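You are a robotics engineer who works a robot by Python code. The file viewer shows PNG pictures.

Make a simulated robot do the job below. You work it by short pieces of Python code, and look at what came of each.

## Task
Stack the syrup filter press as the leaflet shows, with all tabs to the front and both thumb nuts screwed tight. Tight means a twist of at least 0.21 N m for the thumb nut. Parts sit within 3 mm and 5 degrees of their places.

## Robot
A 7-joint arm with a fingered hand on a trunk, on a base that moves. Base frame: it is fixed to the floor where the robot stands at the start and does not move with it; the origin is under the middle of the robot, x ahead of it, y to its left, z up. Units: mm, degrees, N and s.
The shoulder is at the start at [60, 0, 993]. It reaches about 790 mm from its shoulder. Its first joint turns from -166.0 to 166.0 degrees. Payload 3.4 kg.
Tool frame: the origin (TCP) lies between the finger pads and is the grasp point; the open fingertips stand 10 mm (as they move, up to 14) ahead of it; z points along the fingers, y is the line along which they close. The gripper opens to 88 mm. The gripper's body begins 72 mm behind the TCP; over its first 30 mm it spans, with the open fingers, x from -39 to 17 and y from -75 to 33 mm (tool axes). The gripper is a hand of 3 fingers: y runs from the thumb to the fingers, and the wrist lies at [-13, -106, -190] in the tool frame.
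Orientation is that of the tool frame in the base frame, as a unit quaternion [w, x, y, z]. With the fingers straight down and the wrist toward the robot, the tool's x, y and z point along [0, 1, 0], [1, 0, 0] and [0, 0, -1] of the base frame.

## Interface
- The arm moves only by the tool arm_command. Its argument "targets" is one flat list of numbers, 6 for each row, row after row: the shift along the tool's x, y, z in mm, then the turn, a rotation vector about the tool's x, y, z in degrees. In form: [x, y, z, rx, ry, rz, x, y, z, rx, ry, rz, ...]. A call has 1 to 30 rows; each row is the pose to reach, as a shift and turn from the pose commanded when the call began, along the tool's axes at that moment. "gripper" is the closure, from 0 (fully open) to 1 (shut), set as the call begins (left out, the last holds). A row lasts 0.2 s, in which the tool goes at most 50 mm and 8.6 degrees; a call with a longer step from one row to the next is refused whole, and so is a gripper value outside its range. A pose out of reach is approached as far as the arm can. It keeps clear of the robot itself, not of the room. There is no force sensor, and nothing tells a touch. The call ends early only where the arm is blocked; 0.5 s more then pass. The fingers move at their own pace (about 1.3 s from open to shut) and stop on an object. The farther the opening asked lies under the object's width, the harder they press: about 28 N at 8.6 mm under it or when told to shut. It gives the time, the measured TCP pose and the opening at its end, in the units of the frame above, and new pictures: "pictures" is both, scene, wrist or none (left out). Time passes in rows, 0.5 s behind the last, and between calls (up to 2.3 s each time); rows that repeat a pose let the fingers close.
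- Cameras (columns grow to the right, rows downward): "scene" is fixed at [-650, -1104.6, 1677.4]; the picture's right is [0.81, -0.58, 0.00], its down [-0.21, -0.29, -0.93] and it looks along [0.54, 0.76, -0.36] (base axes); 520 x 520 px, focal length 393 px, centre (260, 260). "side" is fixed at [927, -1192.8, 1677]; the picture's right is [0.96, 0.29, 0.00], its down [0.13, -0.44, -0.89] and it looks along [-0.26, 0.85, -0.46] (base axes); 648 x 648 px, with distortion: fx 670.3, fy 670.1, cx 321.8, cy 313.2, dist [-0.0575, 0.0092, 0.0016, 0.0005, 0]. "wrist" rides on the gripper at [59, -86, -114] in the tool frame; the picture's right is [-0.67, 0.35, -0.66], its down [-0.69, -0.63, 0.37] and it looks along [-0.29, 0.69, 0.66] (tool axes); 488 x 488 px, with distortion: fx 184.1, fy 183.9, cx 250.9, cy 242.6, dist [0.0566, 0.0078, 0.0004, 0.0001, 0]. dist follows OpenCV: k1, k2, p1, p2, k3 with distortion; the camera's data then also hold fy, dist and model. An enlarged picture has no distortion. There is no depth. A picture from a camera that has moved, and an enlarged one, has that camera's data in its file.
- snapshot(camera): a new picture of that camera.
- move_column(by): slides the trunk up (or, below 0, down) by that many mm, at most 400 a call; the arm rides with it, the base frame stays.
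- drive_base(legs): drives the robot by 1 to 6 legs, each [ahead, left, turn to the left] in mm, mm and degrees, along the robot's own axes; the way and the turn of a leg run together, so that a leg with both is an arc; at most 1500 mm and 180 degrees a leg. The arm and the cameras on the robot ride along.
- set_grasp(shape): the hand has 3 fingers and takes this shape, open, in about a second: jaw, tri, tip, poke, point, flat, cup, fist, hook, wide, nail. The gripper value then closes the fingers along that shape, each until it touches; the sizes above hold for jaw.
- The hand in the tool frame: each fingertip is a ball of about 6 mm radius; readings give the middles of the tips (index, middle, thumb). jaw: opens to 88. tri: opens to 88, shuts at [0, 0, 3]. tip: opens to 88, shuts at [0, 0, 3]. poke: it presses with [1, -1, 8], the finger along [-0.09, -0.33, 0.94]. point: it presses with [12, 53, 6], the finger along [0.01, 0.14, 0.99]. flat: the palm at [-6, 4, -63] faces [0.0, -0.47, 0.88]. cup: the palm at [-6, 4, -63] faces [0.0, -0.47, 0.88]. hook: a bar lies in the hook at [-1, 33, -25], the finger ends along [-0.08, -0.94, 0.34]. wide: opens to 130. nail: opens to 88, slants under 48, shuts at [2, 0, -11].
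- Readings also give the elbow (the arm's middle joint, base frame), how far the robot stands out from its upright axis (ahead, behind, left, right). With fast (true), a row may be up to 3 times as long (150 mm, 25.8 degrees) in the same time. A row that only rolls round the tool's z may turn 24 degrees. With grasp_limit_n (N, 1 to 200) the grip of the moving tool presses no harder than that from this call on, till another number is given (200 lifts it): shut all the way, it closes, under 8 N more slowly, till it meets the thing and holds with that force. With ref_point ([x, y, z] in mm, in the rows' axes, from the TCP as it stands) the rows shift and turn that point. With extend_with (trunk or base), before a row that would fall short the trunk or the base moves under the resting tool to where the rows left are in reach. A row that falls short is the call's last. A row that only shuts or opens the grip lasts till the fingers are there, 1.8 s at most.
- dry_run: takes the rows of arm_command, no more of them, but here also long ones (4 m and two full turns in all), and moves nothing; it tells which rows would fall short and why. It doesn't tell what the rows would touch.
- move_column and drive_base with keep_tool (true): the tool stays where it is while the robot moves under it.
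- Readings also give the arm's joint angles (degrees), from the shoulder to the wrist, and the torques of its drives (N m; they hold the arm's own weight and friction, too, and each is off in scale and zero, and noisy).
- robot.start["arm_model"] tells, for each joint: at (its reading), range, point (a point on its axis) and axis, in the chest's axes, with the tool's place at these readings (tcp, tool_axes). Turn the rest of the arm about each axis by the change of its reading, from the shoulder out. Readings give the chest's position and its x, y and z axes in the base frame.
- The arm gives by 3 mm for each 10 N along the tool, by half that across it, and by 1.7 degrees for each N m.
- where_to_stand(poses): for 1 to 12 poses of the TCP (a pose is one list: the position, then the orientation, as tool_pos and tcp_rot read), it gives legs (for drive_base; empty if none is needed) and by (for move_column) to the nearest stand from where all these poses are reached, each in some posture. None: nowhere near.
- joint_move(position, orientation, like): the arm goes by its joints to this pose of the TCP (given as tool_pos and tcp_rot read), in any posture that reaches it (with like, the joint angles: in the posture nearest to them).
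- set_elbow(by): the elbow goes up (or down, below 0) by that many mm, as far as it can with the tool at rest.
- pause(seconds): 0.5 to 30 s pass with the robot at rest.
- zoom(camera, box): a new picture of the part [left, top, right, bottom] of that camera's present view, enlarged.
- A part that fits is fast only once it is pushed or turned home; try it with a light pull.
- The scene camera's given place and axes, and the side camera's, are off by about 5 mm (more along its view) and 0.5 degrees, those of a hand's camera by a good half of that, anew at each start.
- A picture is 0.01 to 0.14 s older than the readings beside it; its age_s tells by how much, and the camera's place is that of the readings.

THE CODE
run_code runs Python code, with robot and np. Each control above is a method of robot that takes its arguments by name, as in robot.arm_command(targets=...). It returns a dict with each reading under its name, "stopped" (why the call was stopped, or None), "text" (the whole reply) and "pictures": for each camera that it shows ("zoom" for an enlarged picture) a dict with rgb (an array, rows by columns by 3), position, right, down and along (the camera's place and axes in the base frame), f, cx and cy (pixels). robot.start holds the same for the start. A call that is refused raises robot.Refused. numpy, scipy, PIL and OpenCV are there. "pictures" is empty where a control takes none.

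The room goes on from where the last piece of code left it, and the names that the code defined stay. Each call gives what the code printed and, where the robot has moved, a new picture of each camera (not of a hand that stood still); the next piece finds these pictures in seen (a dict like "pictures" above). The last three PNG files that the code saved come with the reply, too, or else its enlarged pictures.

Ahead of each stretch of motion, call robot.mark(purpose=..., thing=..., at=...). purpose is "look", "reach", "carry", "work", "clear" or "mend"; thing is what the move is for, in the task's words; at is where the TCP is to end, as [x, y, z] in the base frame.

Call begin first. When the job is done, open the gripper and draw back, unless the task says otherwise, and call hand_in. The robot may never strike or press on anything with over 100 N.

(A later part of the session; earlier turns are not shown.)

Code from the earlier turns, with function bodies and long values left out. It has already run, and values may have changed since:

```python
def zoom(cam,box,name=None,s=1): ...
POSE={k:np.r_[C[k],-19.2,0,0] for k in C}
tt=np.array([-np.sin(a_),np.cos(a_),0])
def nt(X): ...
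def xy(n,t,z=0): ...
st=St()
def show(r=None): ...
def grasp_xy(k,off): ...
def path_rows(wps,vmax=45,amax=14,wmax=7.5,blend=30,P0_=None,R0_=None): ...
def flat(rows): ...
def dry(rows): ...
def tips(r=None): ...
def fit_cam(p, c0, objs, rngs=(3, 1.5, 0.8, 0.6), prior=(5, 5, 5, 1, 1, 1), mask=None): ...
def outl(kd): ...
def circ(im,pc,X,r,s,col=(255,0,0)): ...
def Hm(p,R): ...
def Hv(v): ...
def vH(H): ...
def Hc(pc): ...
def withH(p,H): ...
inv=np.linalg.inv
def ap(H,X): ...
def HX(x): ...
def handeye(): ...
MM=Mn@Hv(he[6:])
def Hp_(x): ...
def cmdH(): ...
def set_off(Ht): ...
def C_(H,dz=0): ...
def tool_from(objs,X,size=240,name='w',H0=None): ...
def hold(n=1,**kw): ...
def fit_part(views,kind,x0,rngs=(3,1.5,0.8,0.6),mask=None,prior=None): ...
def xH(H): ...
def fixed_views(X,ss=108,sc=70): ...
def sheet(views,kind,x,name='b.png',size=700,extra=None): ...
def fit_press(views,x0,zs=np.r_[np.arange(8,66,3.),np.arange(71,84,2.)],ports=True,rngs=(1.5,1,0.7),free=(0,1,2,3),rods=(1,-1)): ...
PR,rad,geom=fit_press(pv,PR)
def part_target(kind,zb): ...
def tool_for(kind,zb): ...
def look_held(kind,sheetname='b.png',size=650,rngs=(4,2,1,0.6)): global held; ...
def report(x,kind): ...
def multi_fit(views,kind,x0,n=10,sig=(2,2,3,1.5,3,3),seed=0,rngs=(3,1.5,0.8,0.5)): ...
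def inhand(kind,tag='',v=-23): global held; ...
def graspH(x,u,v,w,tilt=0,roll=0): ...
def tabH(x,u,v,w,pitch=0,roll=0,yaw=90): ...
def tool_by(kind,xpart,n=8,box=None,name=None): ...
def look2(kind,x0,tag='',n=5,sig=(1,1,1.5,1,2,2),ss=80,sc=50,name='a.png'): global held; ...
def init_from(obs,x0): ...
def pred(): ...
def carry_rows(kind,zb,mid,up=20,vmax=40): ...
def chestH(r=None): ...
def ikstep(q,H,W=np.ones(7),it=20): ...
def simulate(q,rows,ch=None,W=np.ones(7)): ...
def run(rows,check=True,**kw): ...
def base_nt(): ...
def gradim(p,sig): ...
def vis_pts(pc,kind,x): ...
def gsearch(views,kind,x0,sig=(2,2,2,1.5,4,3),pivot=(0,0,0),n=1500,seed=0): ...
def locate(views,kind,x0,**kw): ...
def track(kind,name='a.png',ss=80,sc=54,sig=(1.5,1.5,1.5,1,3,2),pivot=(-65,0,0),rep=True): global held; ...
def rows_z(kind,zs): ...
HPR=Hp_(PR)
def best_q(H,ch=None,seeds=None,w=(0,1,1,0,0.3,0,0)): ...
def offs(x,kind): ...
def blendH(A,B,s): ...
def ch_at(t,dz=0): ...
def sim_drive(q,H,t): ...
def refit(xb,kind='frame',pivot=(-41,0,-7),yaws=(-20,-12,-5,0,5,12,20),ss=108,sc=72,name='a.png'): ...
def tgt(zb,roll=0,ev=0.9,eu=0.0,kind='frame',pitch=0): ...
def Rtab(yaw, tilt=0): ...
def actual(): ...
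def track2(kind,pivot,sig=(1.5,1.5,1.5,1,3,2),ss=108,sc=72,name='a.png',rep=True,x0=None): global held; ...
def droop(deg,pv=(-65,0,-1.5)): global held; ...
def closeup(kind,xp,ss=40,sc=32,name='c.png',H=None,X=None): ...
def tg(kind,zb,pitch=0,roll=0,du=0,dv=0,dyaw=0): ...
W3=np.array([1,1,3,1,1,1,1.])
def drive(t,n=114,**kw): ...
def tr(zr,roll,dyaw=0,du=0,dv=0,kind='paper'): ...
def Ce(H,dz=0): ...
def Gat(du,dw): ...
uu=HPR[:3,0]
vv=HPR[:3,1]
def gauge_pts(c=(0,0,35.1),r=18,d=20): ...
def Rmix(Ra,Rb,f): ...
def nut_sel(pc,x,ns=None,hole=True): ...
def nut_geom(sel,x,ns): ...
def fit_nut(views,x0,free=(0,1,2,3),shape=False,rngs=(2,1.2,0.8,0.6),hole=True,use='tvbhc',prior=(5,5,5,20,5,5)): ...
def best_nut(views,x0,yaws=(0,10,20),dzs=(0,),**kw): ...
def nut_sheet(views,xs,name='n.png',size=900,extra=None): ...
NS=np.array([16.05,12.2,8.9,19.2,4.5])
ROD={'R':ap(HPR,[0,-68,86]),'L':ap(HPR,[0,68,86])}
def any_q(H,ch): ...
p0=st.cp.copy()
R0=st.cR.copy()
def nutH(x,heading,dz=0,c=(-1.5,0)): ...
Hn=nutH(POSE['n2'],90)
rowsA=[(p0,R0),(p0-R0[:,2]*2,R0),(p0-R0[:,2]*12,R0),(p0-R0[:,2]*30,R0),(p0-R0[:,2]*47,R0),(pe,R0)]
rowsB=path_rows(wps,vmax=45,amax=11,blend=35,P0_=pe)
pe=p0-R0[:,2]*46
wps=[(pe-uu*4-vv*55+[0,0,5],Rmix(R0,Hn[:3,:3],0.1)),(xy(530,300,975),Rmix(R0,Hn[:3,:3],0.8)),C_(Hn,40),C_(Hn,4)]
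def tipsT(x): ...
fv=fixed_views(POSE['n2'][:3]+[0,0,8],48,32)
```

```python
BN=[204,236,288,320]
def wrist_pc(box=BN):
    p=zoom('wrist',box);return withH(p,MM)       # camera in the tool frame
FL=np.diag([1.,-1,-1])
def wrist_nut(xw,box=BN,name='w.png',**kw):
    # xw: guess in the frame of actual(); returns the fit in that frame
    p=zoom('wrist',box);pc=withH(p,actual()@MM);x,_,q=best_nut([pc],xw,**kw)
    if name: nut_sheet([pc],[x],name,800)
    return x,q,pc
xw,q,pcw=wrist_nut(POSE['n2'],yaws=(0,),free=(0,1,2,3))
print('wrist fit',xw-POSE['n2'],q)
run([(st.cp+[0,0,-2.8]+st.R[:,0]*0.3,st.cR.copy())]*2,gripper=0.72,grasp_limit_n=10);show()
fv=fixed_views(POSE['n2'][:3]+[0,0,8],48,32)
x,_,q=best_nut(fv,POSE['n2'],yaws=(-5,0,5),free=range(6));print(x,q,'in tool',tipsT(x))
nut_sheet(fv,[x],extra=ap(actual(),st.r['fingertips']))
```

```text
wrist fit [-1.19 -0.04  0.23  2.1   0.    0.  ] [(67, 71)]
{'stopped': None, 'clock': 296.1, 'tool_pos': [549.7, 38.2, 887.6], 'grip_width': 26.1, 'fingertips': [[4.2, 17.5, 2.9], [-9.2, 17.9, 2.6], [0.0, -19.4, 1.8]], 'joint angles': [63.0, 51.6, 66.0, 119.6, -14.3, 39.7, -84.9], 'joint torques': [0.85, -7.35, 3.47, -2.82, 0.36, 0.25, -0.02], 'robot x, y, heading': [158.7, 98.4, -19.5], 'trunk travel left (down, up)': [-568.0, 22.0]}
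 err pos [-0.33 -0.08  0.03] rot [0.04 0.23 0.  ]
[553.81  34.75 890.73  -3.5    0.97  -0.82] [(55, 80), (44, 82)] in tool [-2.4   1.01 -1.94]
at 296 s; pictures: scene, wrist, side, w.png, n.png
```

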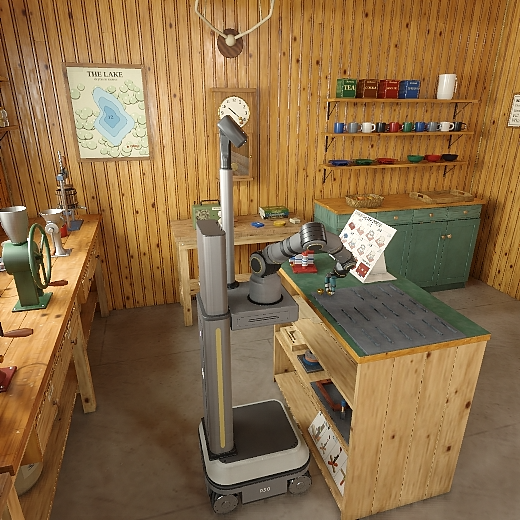

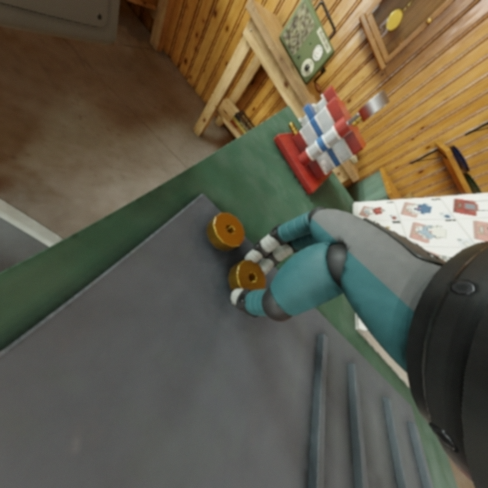

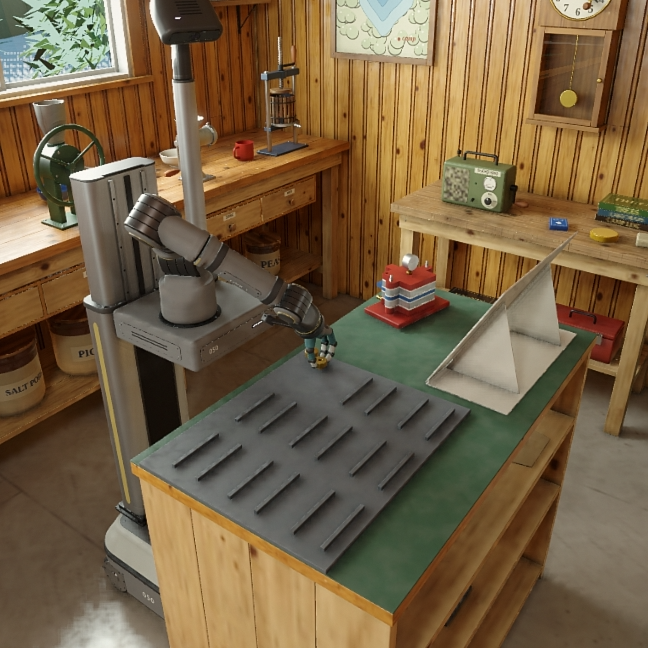

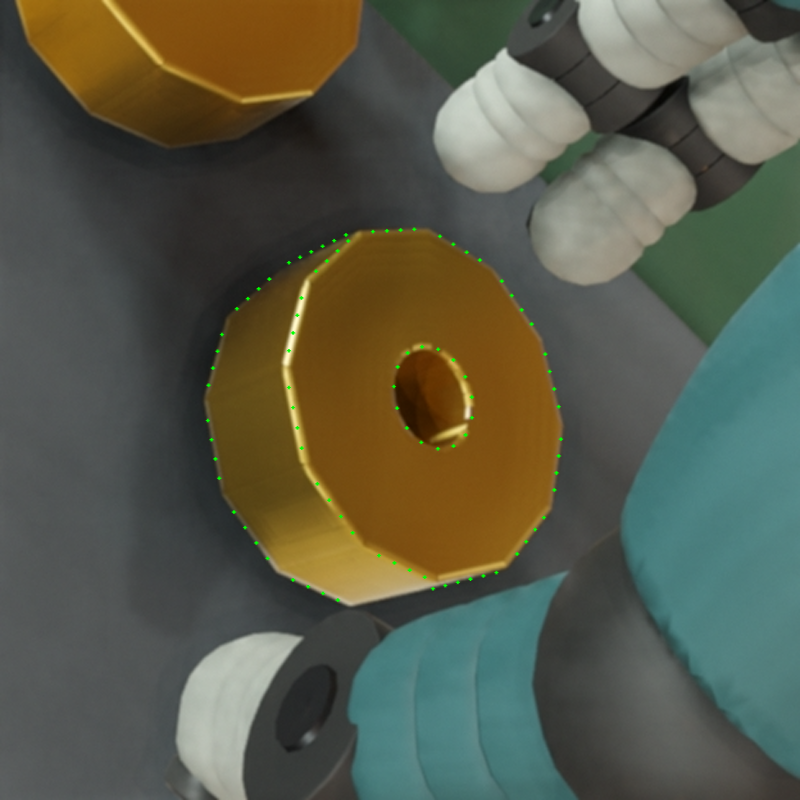

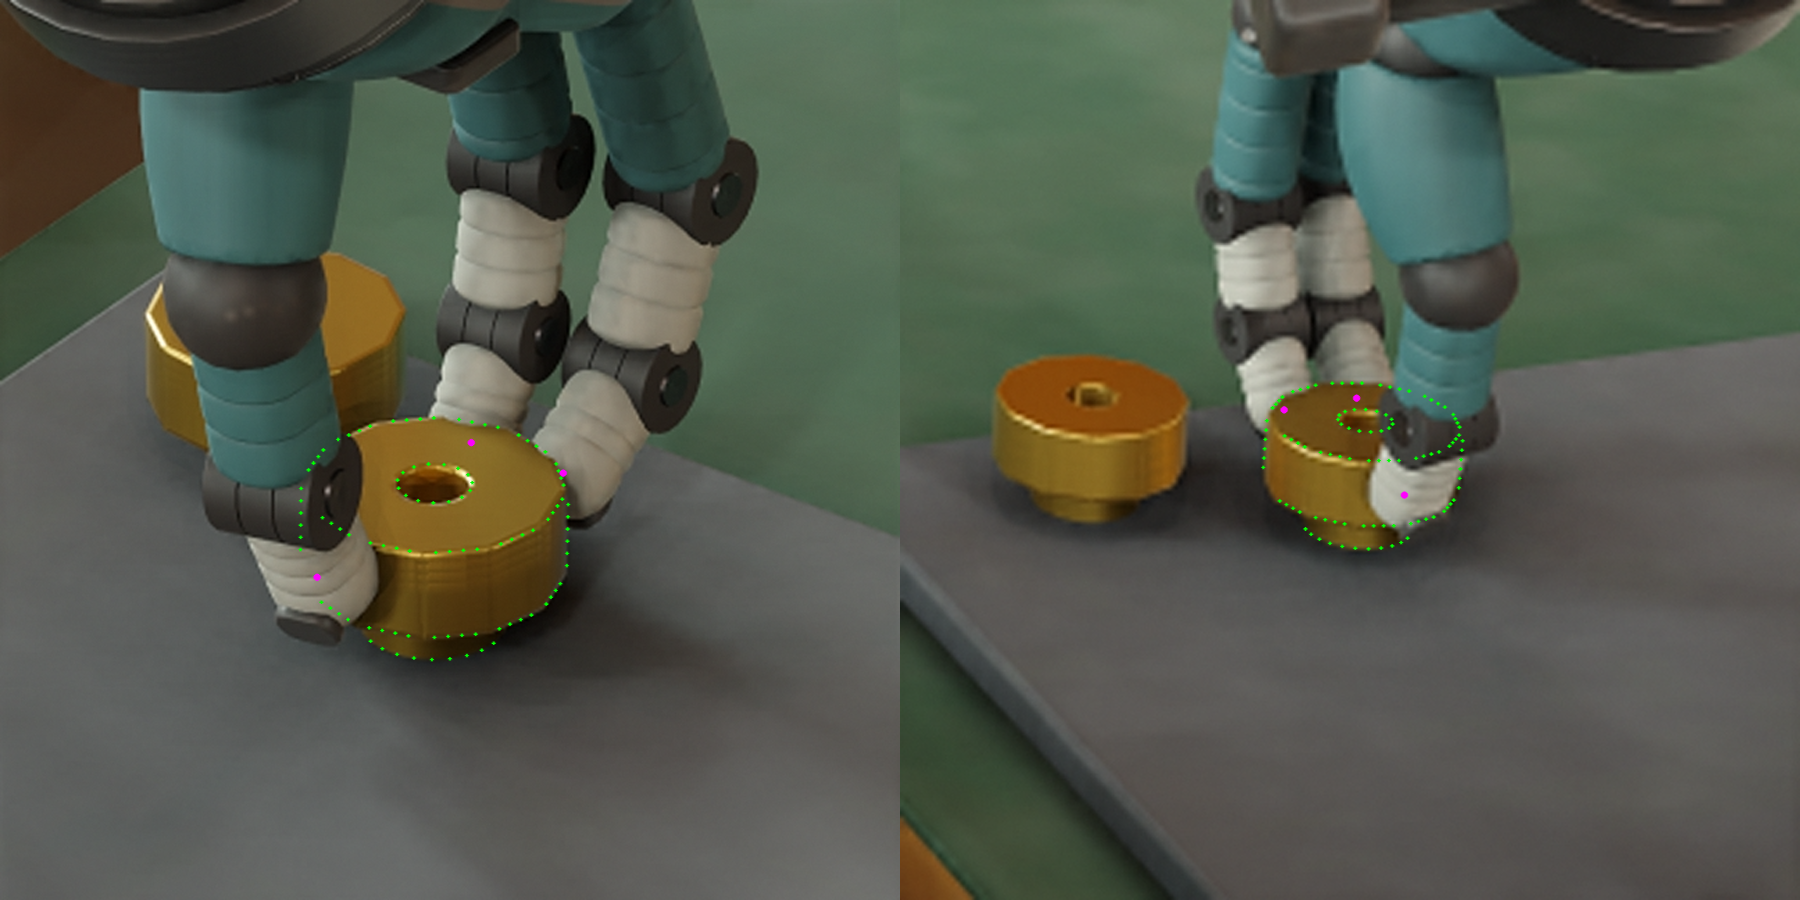

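```python
xw,q,pcw=wrist_nut(x,yaws=(-4,0,4),free=range(6),prior=(5,5,5,20,3,3))
print(xw,q,tipsT(xw))
held=inv(actual())@Hp_(np.r_[(x[:3]+xw[:3])/2,x[3],0,0])
def nut_tool(k,zb,heading,c=None):
    # tool pose with the held nut's underside zb above the base's top, over rod k
    R=Rtab(heading);c=held[:3,3] if c is None else np.array(c);P=ROD[k].copy();P[2]=HPR[2,3]+zb+NS[3]
    return Hm(P-R@c,R)
H1=nut_tool('R',100,165);H1[:3,3]-=tt*185
p0=st.cp.copy()
wps=[(p0+[0,0,45],st.cR),C_(H1)]
rows=path_rows(wps,vmax=36,amax=8,wmax=8,blend=30);print(len(rows));dry(rows)
print(simulate(st.r['joint angles'],rows,W=W3)[::2].round(0))
```

```text
[551.5   33.8  892.15  -4.14   0.37  -1.47] [(52, 71)] [-0.54 -0.66 -3.35]
15
every row is in reach
fingertips at the last pose, as now bent (base frame): [[573.0, 160.0, 1011.0], [581.0, 171.0, 1011.0], [607.0, 143.0, 1012.0]]
[[  64.   50.   67.  120.  -13.   40.  -85.    0.]
 [  67.   45.   72.  120.   -8.   44.  -85.    0.]
 [  60.   47.   73.  113.  -10.   55.  -90.    0.]
 [  51.   50.   74.  106.  -12.   65.  -95.    0.]
 [  42.   53.   74.   98.  -15.   76. -100.    0.]
 [  32.   55.   74.   89.  -18.   86. -106.    0.]
 [  24.   57.   74.   82.  -20.   94. -111.    0.]
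 [  20.   58.   74.   79.  -21.   98. -113.    0.]]
at 296 s; pictures: scene, wrist, side, w.png
```

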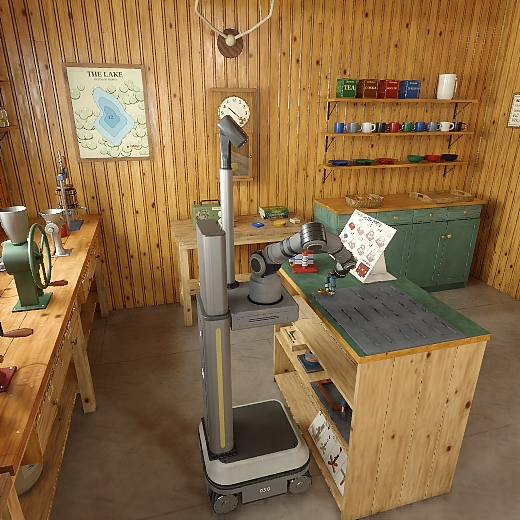

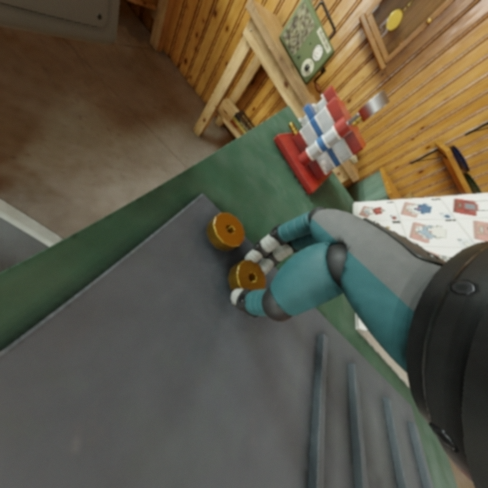

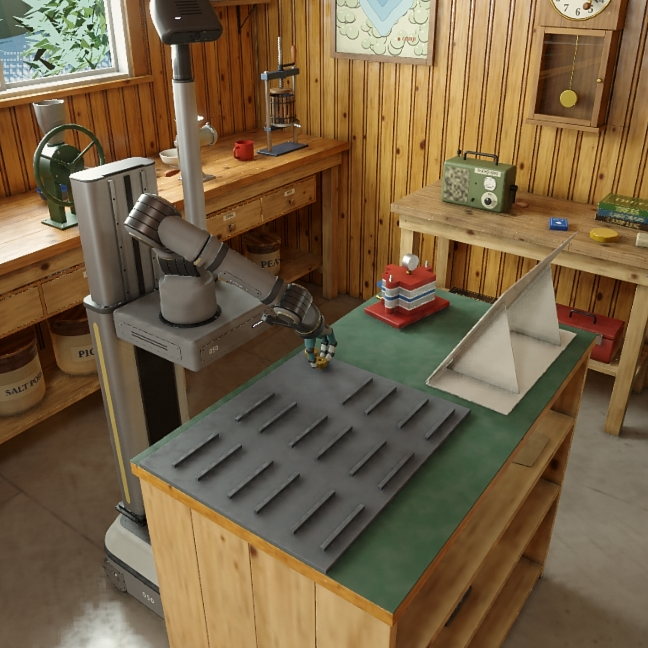

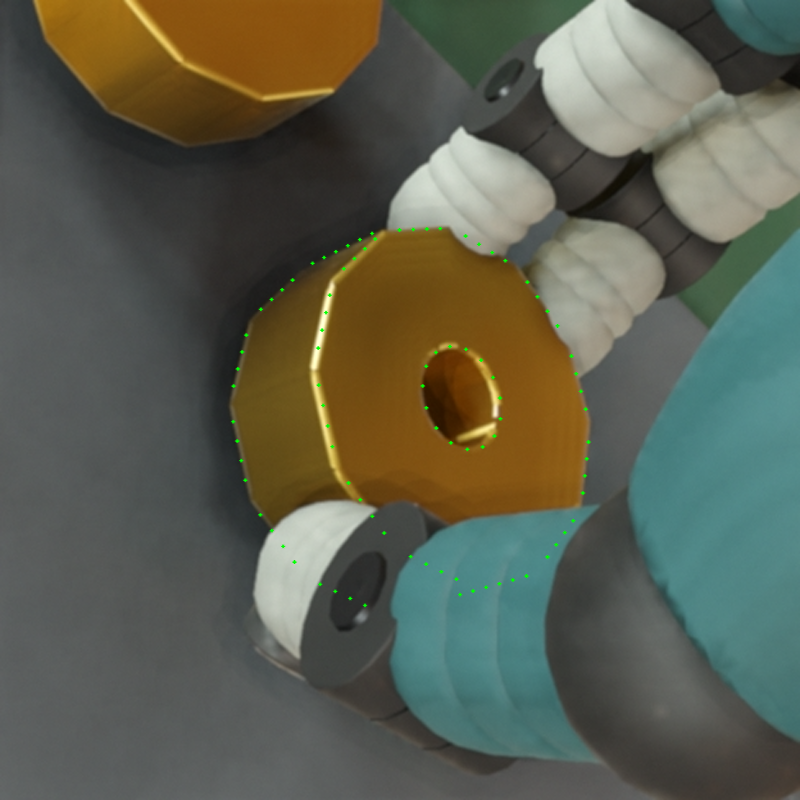

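```python
qe=simulate(st.r['joint angles'],rows,W=W3)[-1,:7]
P=C_(H1,-14)[0]
hs=np.arange(165,-141,-10)
A=simulate(qe,[(P,Rtab(h)) for h in hs],W=W3)
print(np.c_[hs,A,np.r_[0,abs(np.diff(A[:,:7],axis=0)).max(1)]][::2].round(0).astype(int))
t=robot.dry_run(targets=flat(rows+[(P,Rtab(h)) for h in range(165,-141,-22)]))
print(t)
```

```text
[[ 165   20   59   74   80  -23   96 -114    0    0]
 [ 145   29   55   74   88  -17   83 -101    0    7]
 [ 125   37   50   75   97  -11   69  -89    0    7]
 [ 105   45   42   76  107   -5   54  -78    0    7]
 [  85   53   32   79  117    3   40  -68    0    7]
 [  65   62   20   86  125   14   27  -57    0    6]
 [  45   83    8  108  131   18   18  -38    0   15]
 [  25  104    7  135  133  -27   16   28    0   36]
 [   5  105    4  142  131  -50   28   72    0   17]
 [ -15  102   -2  144  126  -48   41   92    0    8]
 [ -35  101  -10  144  118  -39   53  103    0    6]
 [ -55  102  -18  144  109  -29   65  112    0    6]
 [ -75  105  -26  144   99  -19   76  121    0    6]
 [ -95  110  -34  143   89   -9   87  131    0    5]
 [-115  115  -39  142   81    1   97  142    0    6]
 [-135  121  -43  142   75   11  104  156    0    7]]
{'stopped': None, 'text': 'would fall short: row 28, 29 (row 28: joint 6, 7 at its end (1 is at the shoulder); short by 1.0 mm and 23.0 degrees; another posture of the arm reaches the last pose; with extend_with the robot looks for a place from which the rows are in reach)\nfingertips at the last pose, as now bent (base frame): [[580.0, 138.0, 997.0], [571.0, 149.0, 997.0], [605.0, 166.0, 998.0]]', 'would fall short': 'row 28, 29 (row 28: joint 6, 7 at its end (1 is at the shoulder); short by 1.0 mm and 23.0 degrees; another posture of the arm reaches the last pose; with extend_with the robot looks for a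 place from which the rows are in reach)', 'fingertips at the last pose, as now bent (base frame)': [[580.0, 138.0, 997.0], [571.0, 149.0, 997.0], [605.0, 166.0, 998.0]], 'pictures': {}}
at 296 s; pictures: scene, wrist, side
```

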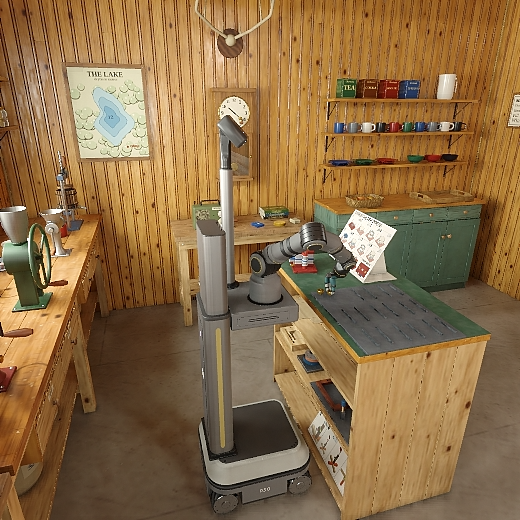

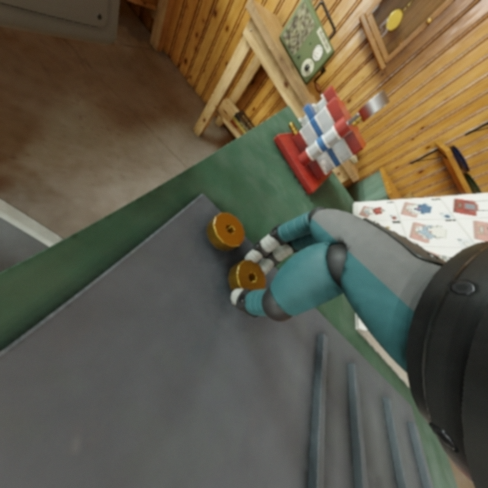

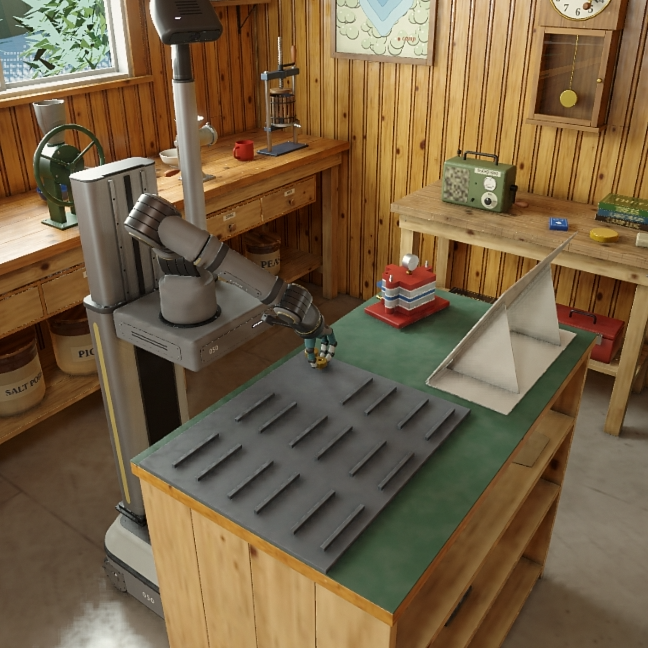

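```python
robot.mark(purpose='carry',thing='thumb nut 1',at=[float(v) for v in C_(nut_tool('R',84,165))[0]])
run(rows);show()
drive(330.5,n=116);show()
def track_nut(x0=None,name='n.png',ss=54,sc=40,wr=True,free=range(6),hole=True,dzs=(0,),k='R'):
    global held
    x0=xH(actual()@held) if x0 is None else np.array(x0,float)
    fv=fixed_views(x0[:3]+[0,0,-6],ss,sc);best=None
    x,_,q=best_nut(fv,x0,yaws=(-7,0,7),dzs=dzs,free=free,prior=(5,5,5,20,2,2),rngs=(3,2,1.2,0.8,0.6),hole=hole)
    H=inv(HPR)@Hp_(x);s=1 if k=='L' else -1
    print(st.r['clock'],'nut',x,q,'underside off rod',ap(H,[0,0,-NS[3]])-[0,68*s,0],'vs expected',x-x0)
    nut_sheet(fv,[x],name,extra=ap(actual(),st.r['fingertips']))
    return x,fv
x,fv=track_nut()
xw,q,pcw=wrist_nut(xH(actual()@held),yaws=(-4,0,4),free=range(6),prior=(5,5,5,20,3,3));print('wrist',xw,q,tipsT(xw))
```

```text
{'stopped': None, 'clock': 300.4, 'tool_pos': [591.3, 153.6, 1014.1], 'grip_width': 23.4, 'fingertips': [[5.9, 18.9, 4.4], [-9.4, 18.2, 4.4], [-0.4, -21.3, 1.6]], 'joint angles': [20.4, 59.0, 75.0, 78.4, -22.3, 98.6, -112.4], 'joint torques': [0.42, -10.68, 3.74, -3.58, 0.51, 0.5, -0.05], 'robot x, y, heading': [158.7, 98.4, -19.5], 'trunk travel left (down, up)': [-568.0, 22.0]}
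 err pos [1.28 0.   0.35] rot [-0.17  0.56 -0.12]
base [113.95 332.39   0.  ] [217.6, 275.9, -19.0] None
{'stopped': None, 'clock': 302.2, 'tool_pos': [652.0, 330.8, 1013.6], 'grip_width': 23.4, 'fingertips': [[5.9, 18.9, 4.4], [-9.4, 18.2, 4.4], [-0.4, -21.3, 1.6]], 'joint angles': [20.3, 59.1, 74.9, 78.5, -22.3, 98.5, -112.4], 'joint torques': [0.88, -10.96, 3.83, -3.45, 0.58, 0.4, 0.0], 'robot x, y, heading': [217.6, 275.9, -19.0], 'trunk travel left (down, up)': [-568.0, 22.0]}
 err pos [1.28 0.   0.35] rot [-0.17  0.56 -0.12]
302.2 nut [ 653.4   328.39 1015.62   69.63    0.19    0.61] [(65, 78), (54, 82)] underside off rod [-1.59  1.99 98.03] vs expected [-0.81 -0.13 -1.82 -2.06  0.08  0.16]
wrist [ 655.15  327.88 1016.12   72.22    1.92   -0.79] [(51, 71)] [-1.48 -0.97 -1.34]
at 302 s; pictures: scene, wrist, side, n.png, w.png
```

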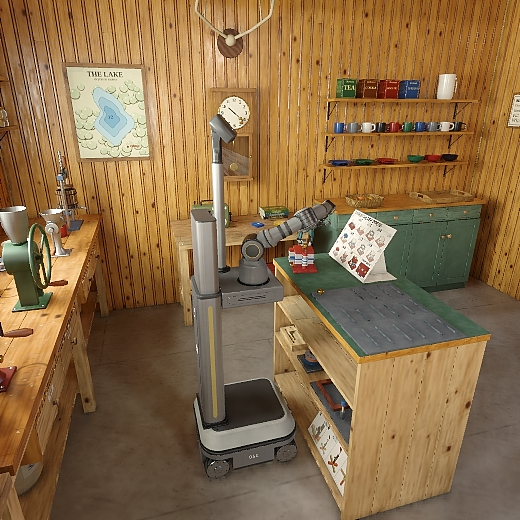

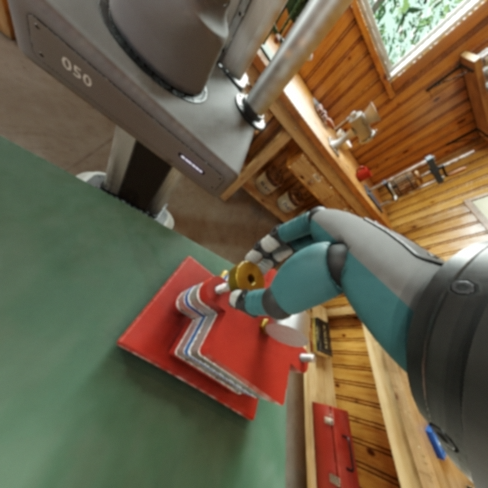

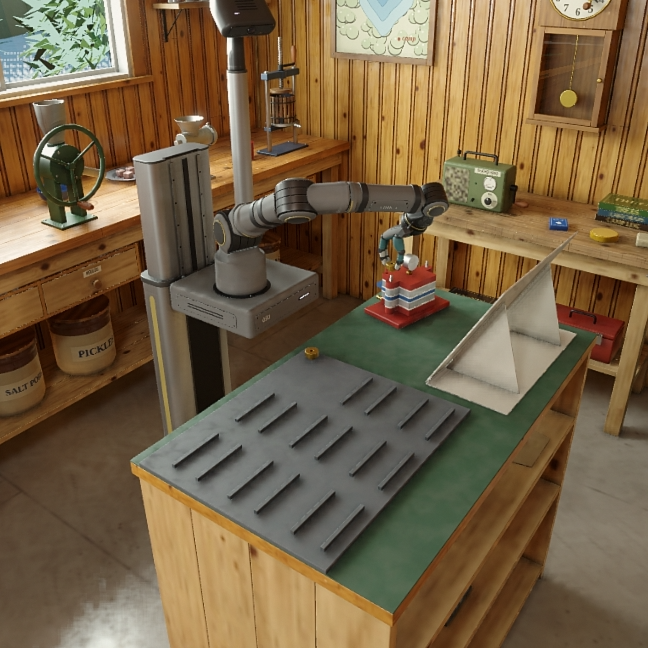

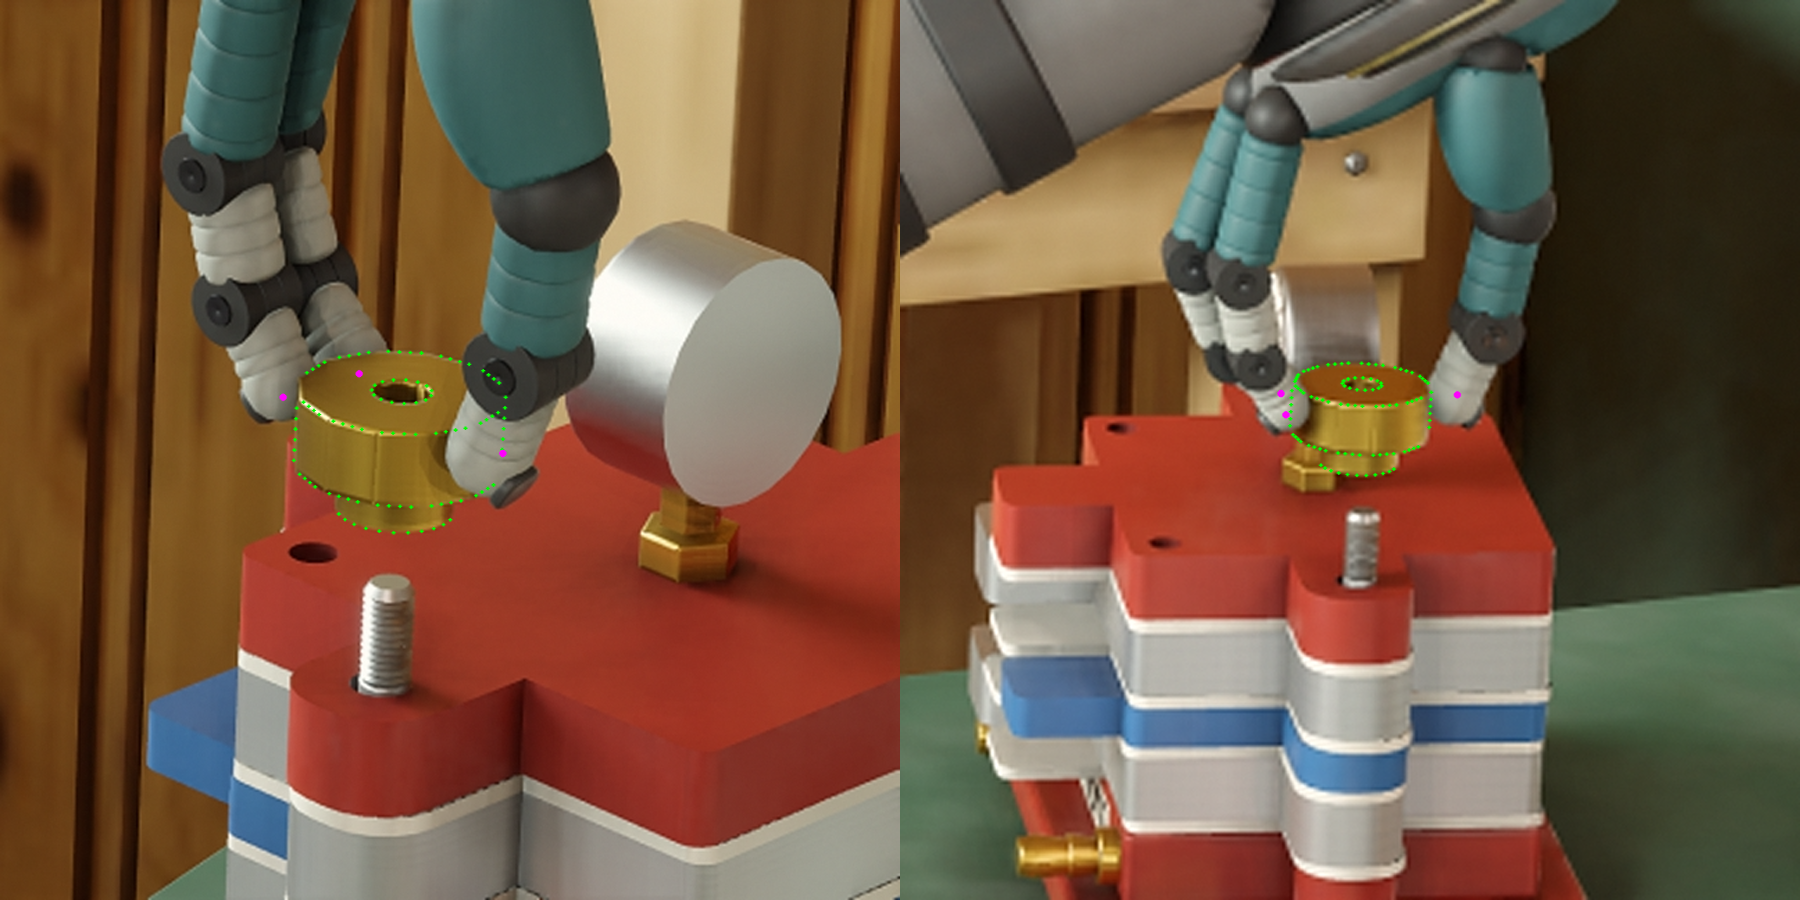

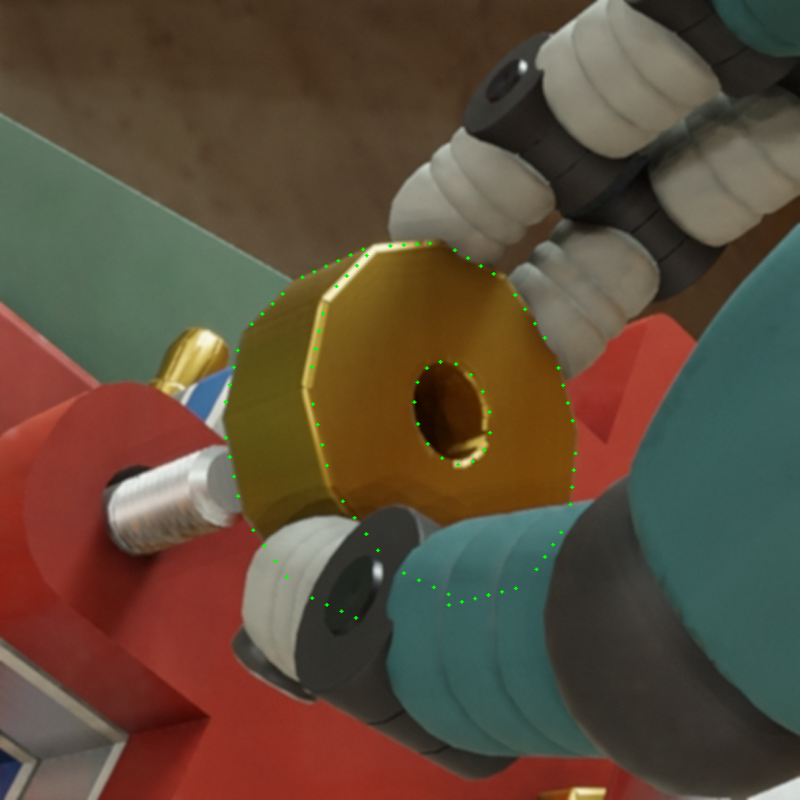

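```python
xr_,rad,geom=fit_press(fv,PR,zs=np.arange(72,84,1.),ports=False,free=(0,1),rods=(-1,));print('rod R',ap(inv(HPR),ap(Hp_(xr_),[0,-68,86])),rad)
ROD['R']=ap(Hp_(xr_),[0,-68,86])
CN=np.array([-1.2,-0.9,-1.3])
st.dp=st.p-(x[:3]-st.R@CN);print('dp',st.dp)
held=inv(actual())@Hp_(x)
def ntg(k,zb,heading,c=None):
    H=nut_tool(k,zb,heading,c)
    return (H[:3,3]+st.dp-(st.p-st.cp),H[:3,:3]@st.R.T@st.cR)
rows=[ntg('R',z,165) for z in (94,90,87.5)]
run(rows);show()
x,fv=track_nut()
```

```text
rod R [ -0.01 -68.16  86.  ] [4.   3.81 3.8 ]
dp [ 0.03  2.9  -0.74]
{'stopped': None, 'clock': 303.4, 'tool_pos': [651.2, 328.9, 1004.4], 'grip_width': 23.4, 'fingertips': [[5.9, 18.9, 4.4], [-9.4, 18.2, 4.4], [-0.4, -21.3, 1.6]], 'joint angles': [21.2, 59.5, 74.4, 80.0, -23.2, 96.8, -113.3], 'joint torques': [1.04, -10.77, 3.92, -3.27, 0.46, 0.3, -0.08], 'robot x, y, heading': [217.6, 275.7, -19.0], 'trunk travel left (down, up)': [-568.0, 22.0]}
 err pos [0.49 0.75 1.69] rot [-0.32  0.35  0.07]
303.4 nut [ 653.98  325.21 1005.41   74.12   -0.07    0.62] [(60, 78), (49, 78)] underside off rod [ 0.57 -0.32 87.82] vs expected [ 1.39 -1.28 -1.03  4.49  0.02  0.72]
at 303 s; pictures: scene, wrist, side, n.png
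```

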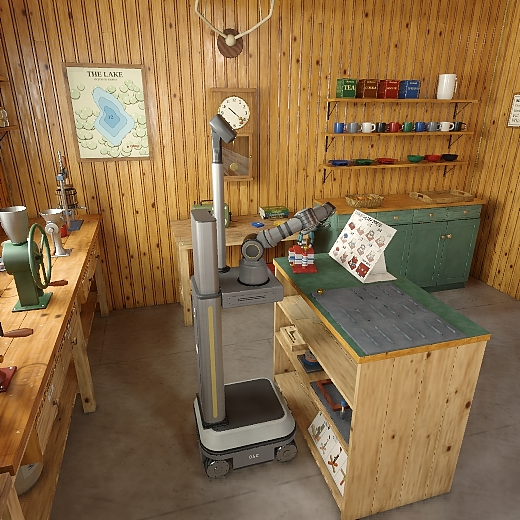

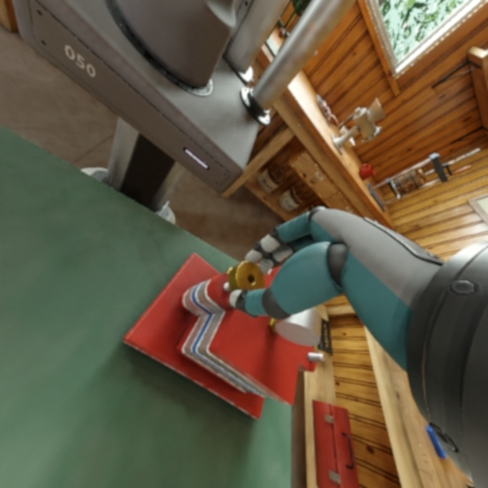

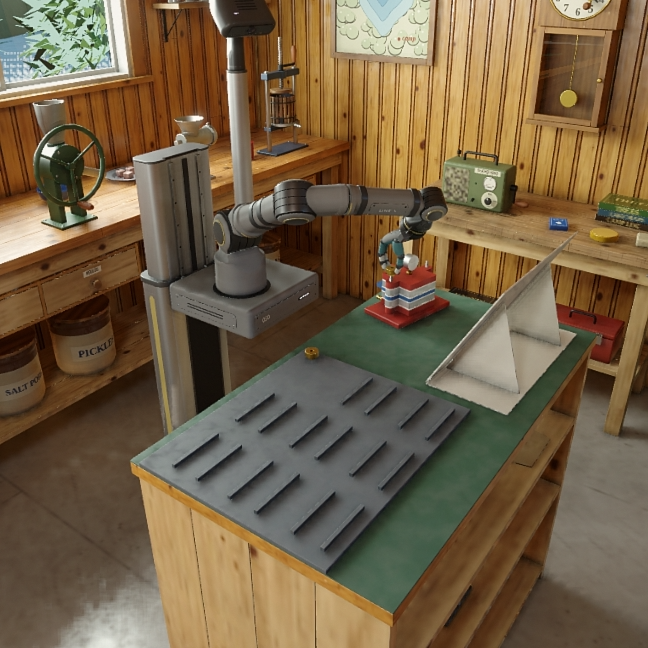

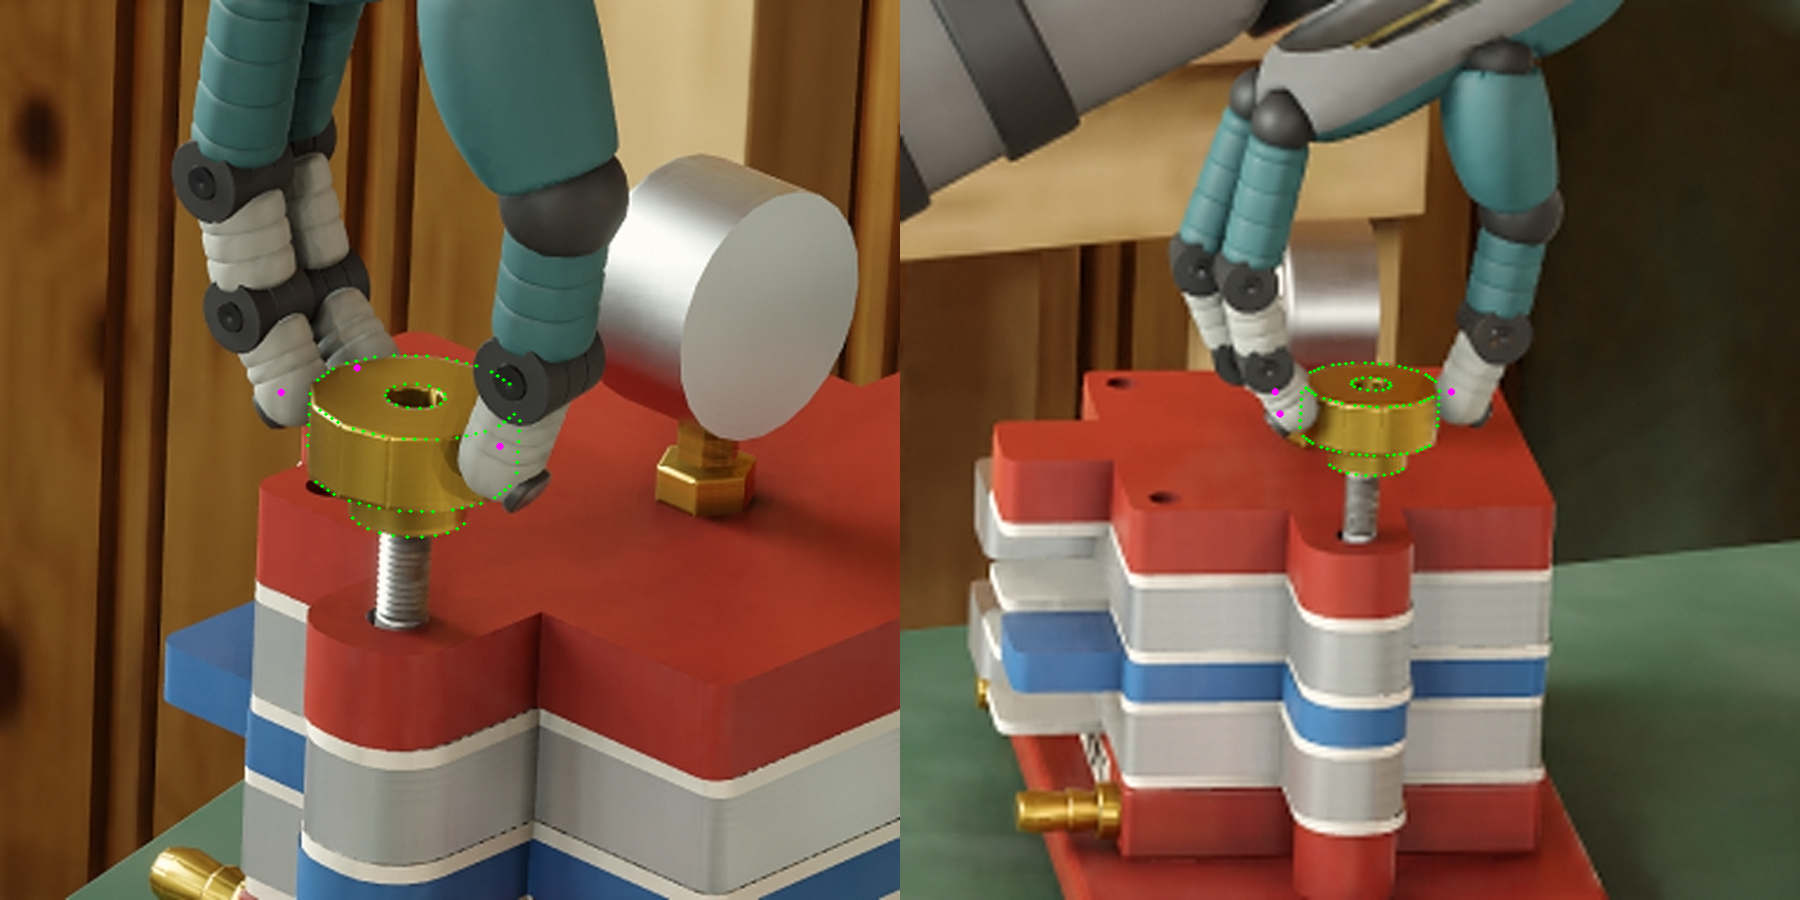

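```python
p0=st.cp.copy();R0=st.cR.copy();xprev=x.copy()
d=-uu*0.5+vv*0.15
run([(p0+d+[0,0,-z],R0) for z in (1.5,3.5,5)]);show()
x,fv=track_nut(np.r_[xprev[:3]+d+[0,0,-4],xprev[3:]],dzs=(-1,1.5))
```

```text
{'stopped': None, 'clock': 304.3, 'tool_pos': [650.4, 328.9, 998.7], 'grip_width': 23.4, 'fingertips': [[5.9, 18.9, 4.4], [-9.4, 18.2, 4.4], [-0.4, -21.3, 1.6]], 'joint angles': [21.3, 59.8, 74.2, 80.7, -23.4, 96.0, -113.4], 'joint torques': [1.09, -11.21, 3.98, -3.11, 0.57, 0.4, -0.07], 'robot x, y, heading': [217.6, 275.8, -19.0], 'trunk travel left (down, up)': [-568.0, 22.0]}
 err pos [0.03 0.36 0.99] rot [-0.32  0.35  0.07]
304.3 nut [ 652.82  325.9  1000.2    73.5    -0.9     0.03] [(58, 78), (50, 78)] underside off rod [-0.66 -0.03 82.61] vs expected [-0.81  0.3  -1.21 -0.62 -0.83 -0.59]
at 304 s; pictures: scene, wrist, side, n.png
```

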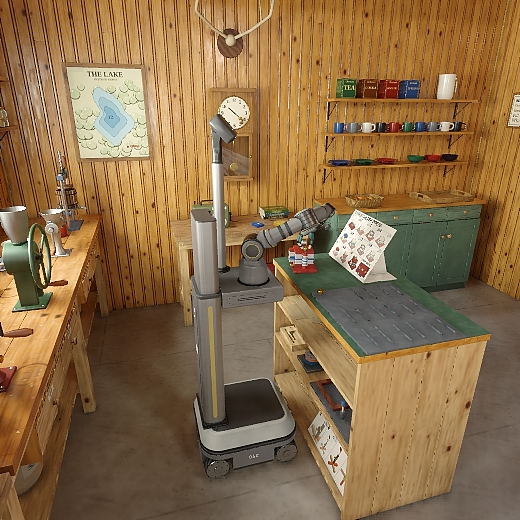

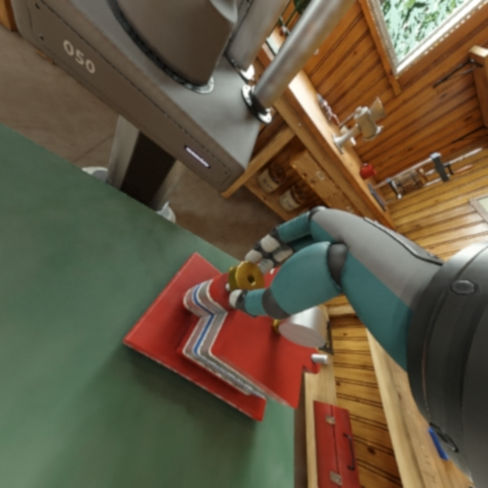

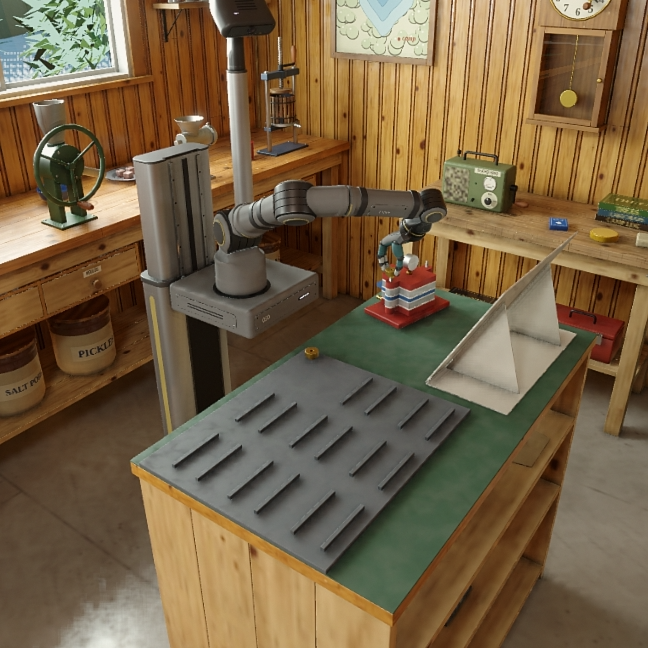

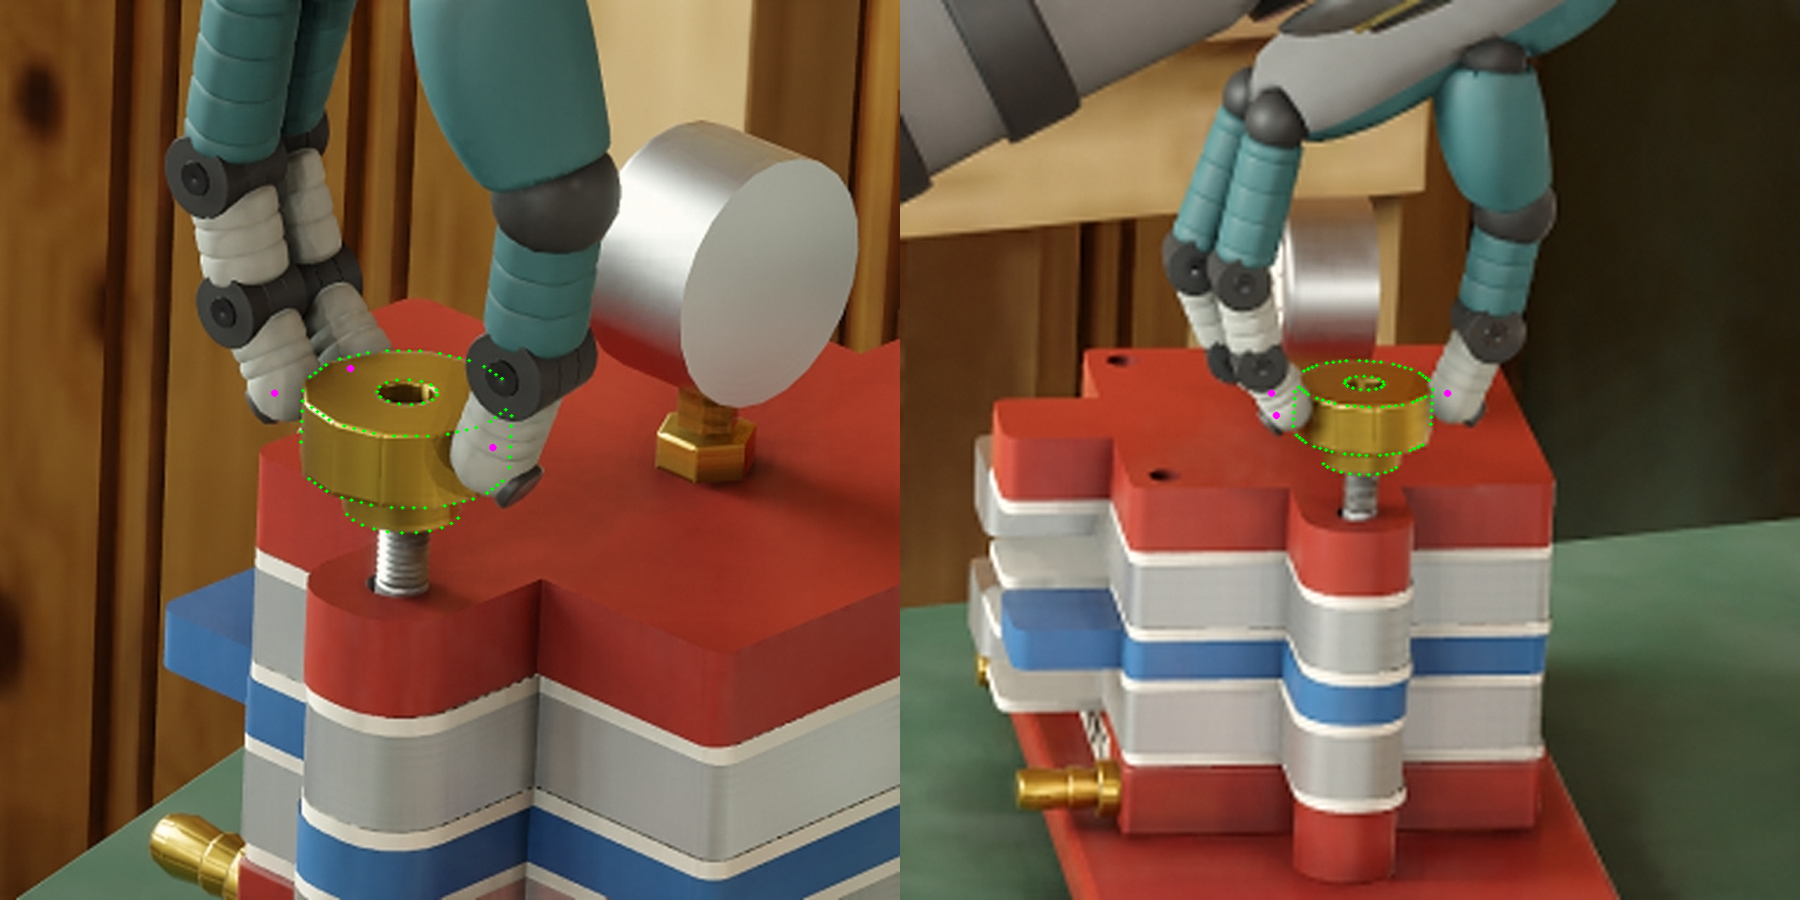

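```python
p0=st.cp.copy();R0=st.cR.copy();xprev=x.copy()
d=uu*0.3
run([(p0+d+[0,0,-z],R0) for z in (2,4)]);show()
x,fv=track_nut(np.r_[xprev[:3]+d+[0,0,-2],xprev[3:]],dzs=(-2,0,2))
```

```text
{'stopped': None, 'clock': 305.2, 'tool_pos': [651.6, 327.9, 993.1], 'grip_width': 23.4, 'fingertips': [[5.9, 18.9, 4.4], [-9.4, 18.2, 4.4], [-0.4, -21.3, 1.6]], 'joint angles': [21.1, 60.1, 73.8, 80.6, -23.7, 95.7, -113.6], 'joint torques': [1.17, -10.84, 3.81, -3.11, 0.51, 0.31, -0.01], 'robot x, y, heading': [217.6, 275.8, -19.0], 'trunk travel left (down, up)': [-568.0, 22.0]}
 err pos [ 0.98 -0.48 -0.61] rot [-0.32  0.35  0.17]
305.2 nut [653.8  325.45 996.58  74.34  -1.28  -0.39] [(61, 78), (52, 78)] underside off rod [ 0.5   0.27 78.99] vs expected [ 0.72 -0.29 -1.62  0.84 -0.38 -0.42]
at 305 s; pictures: scene, wrist, side, n.png
```

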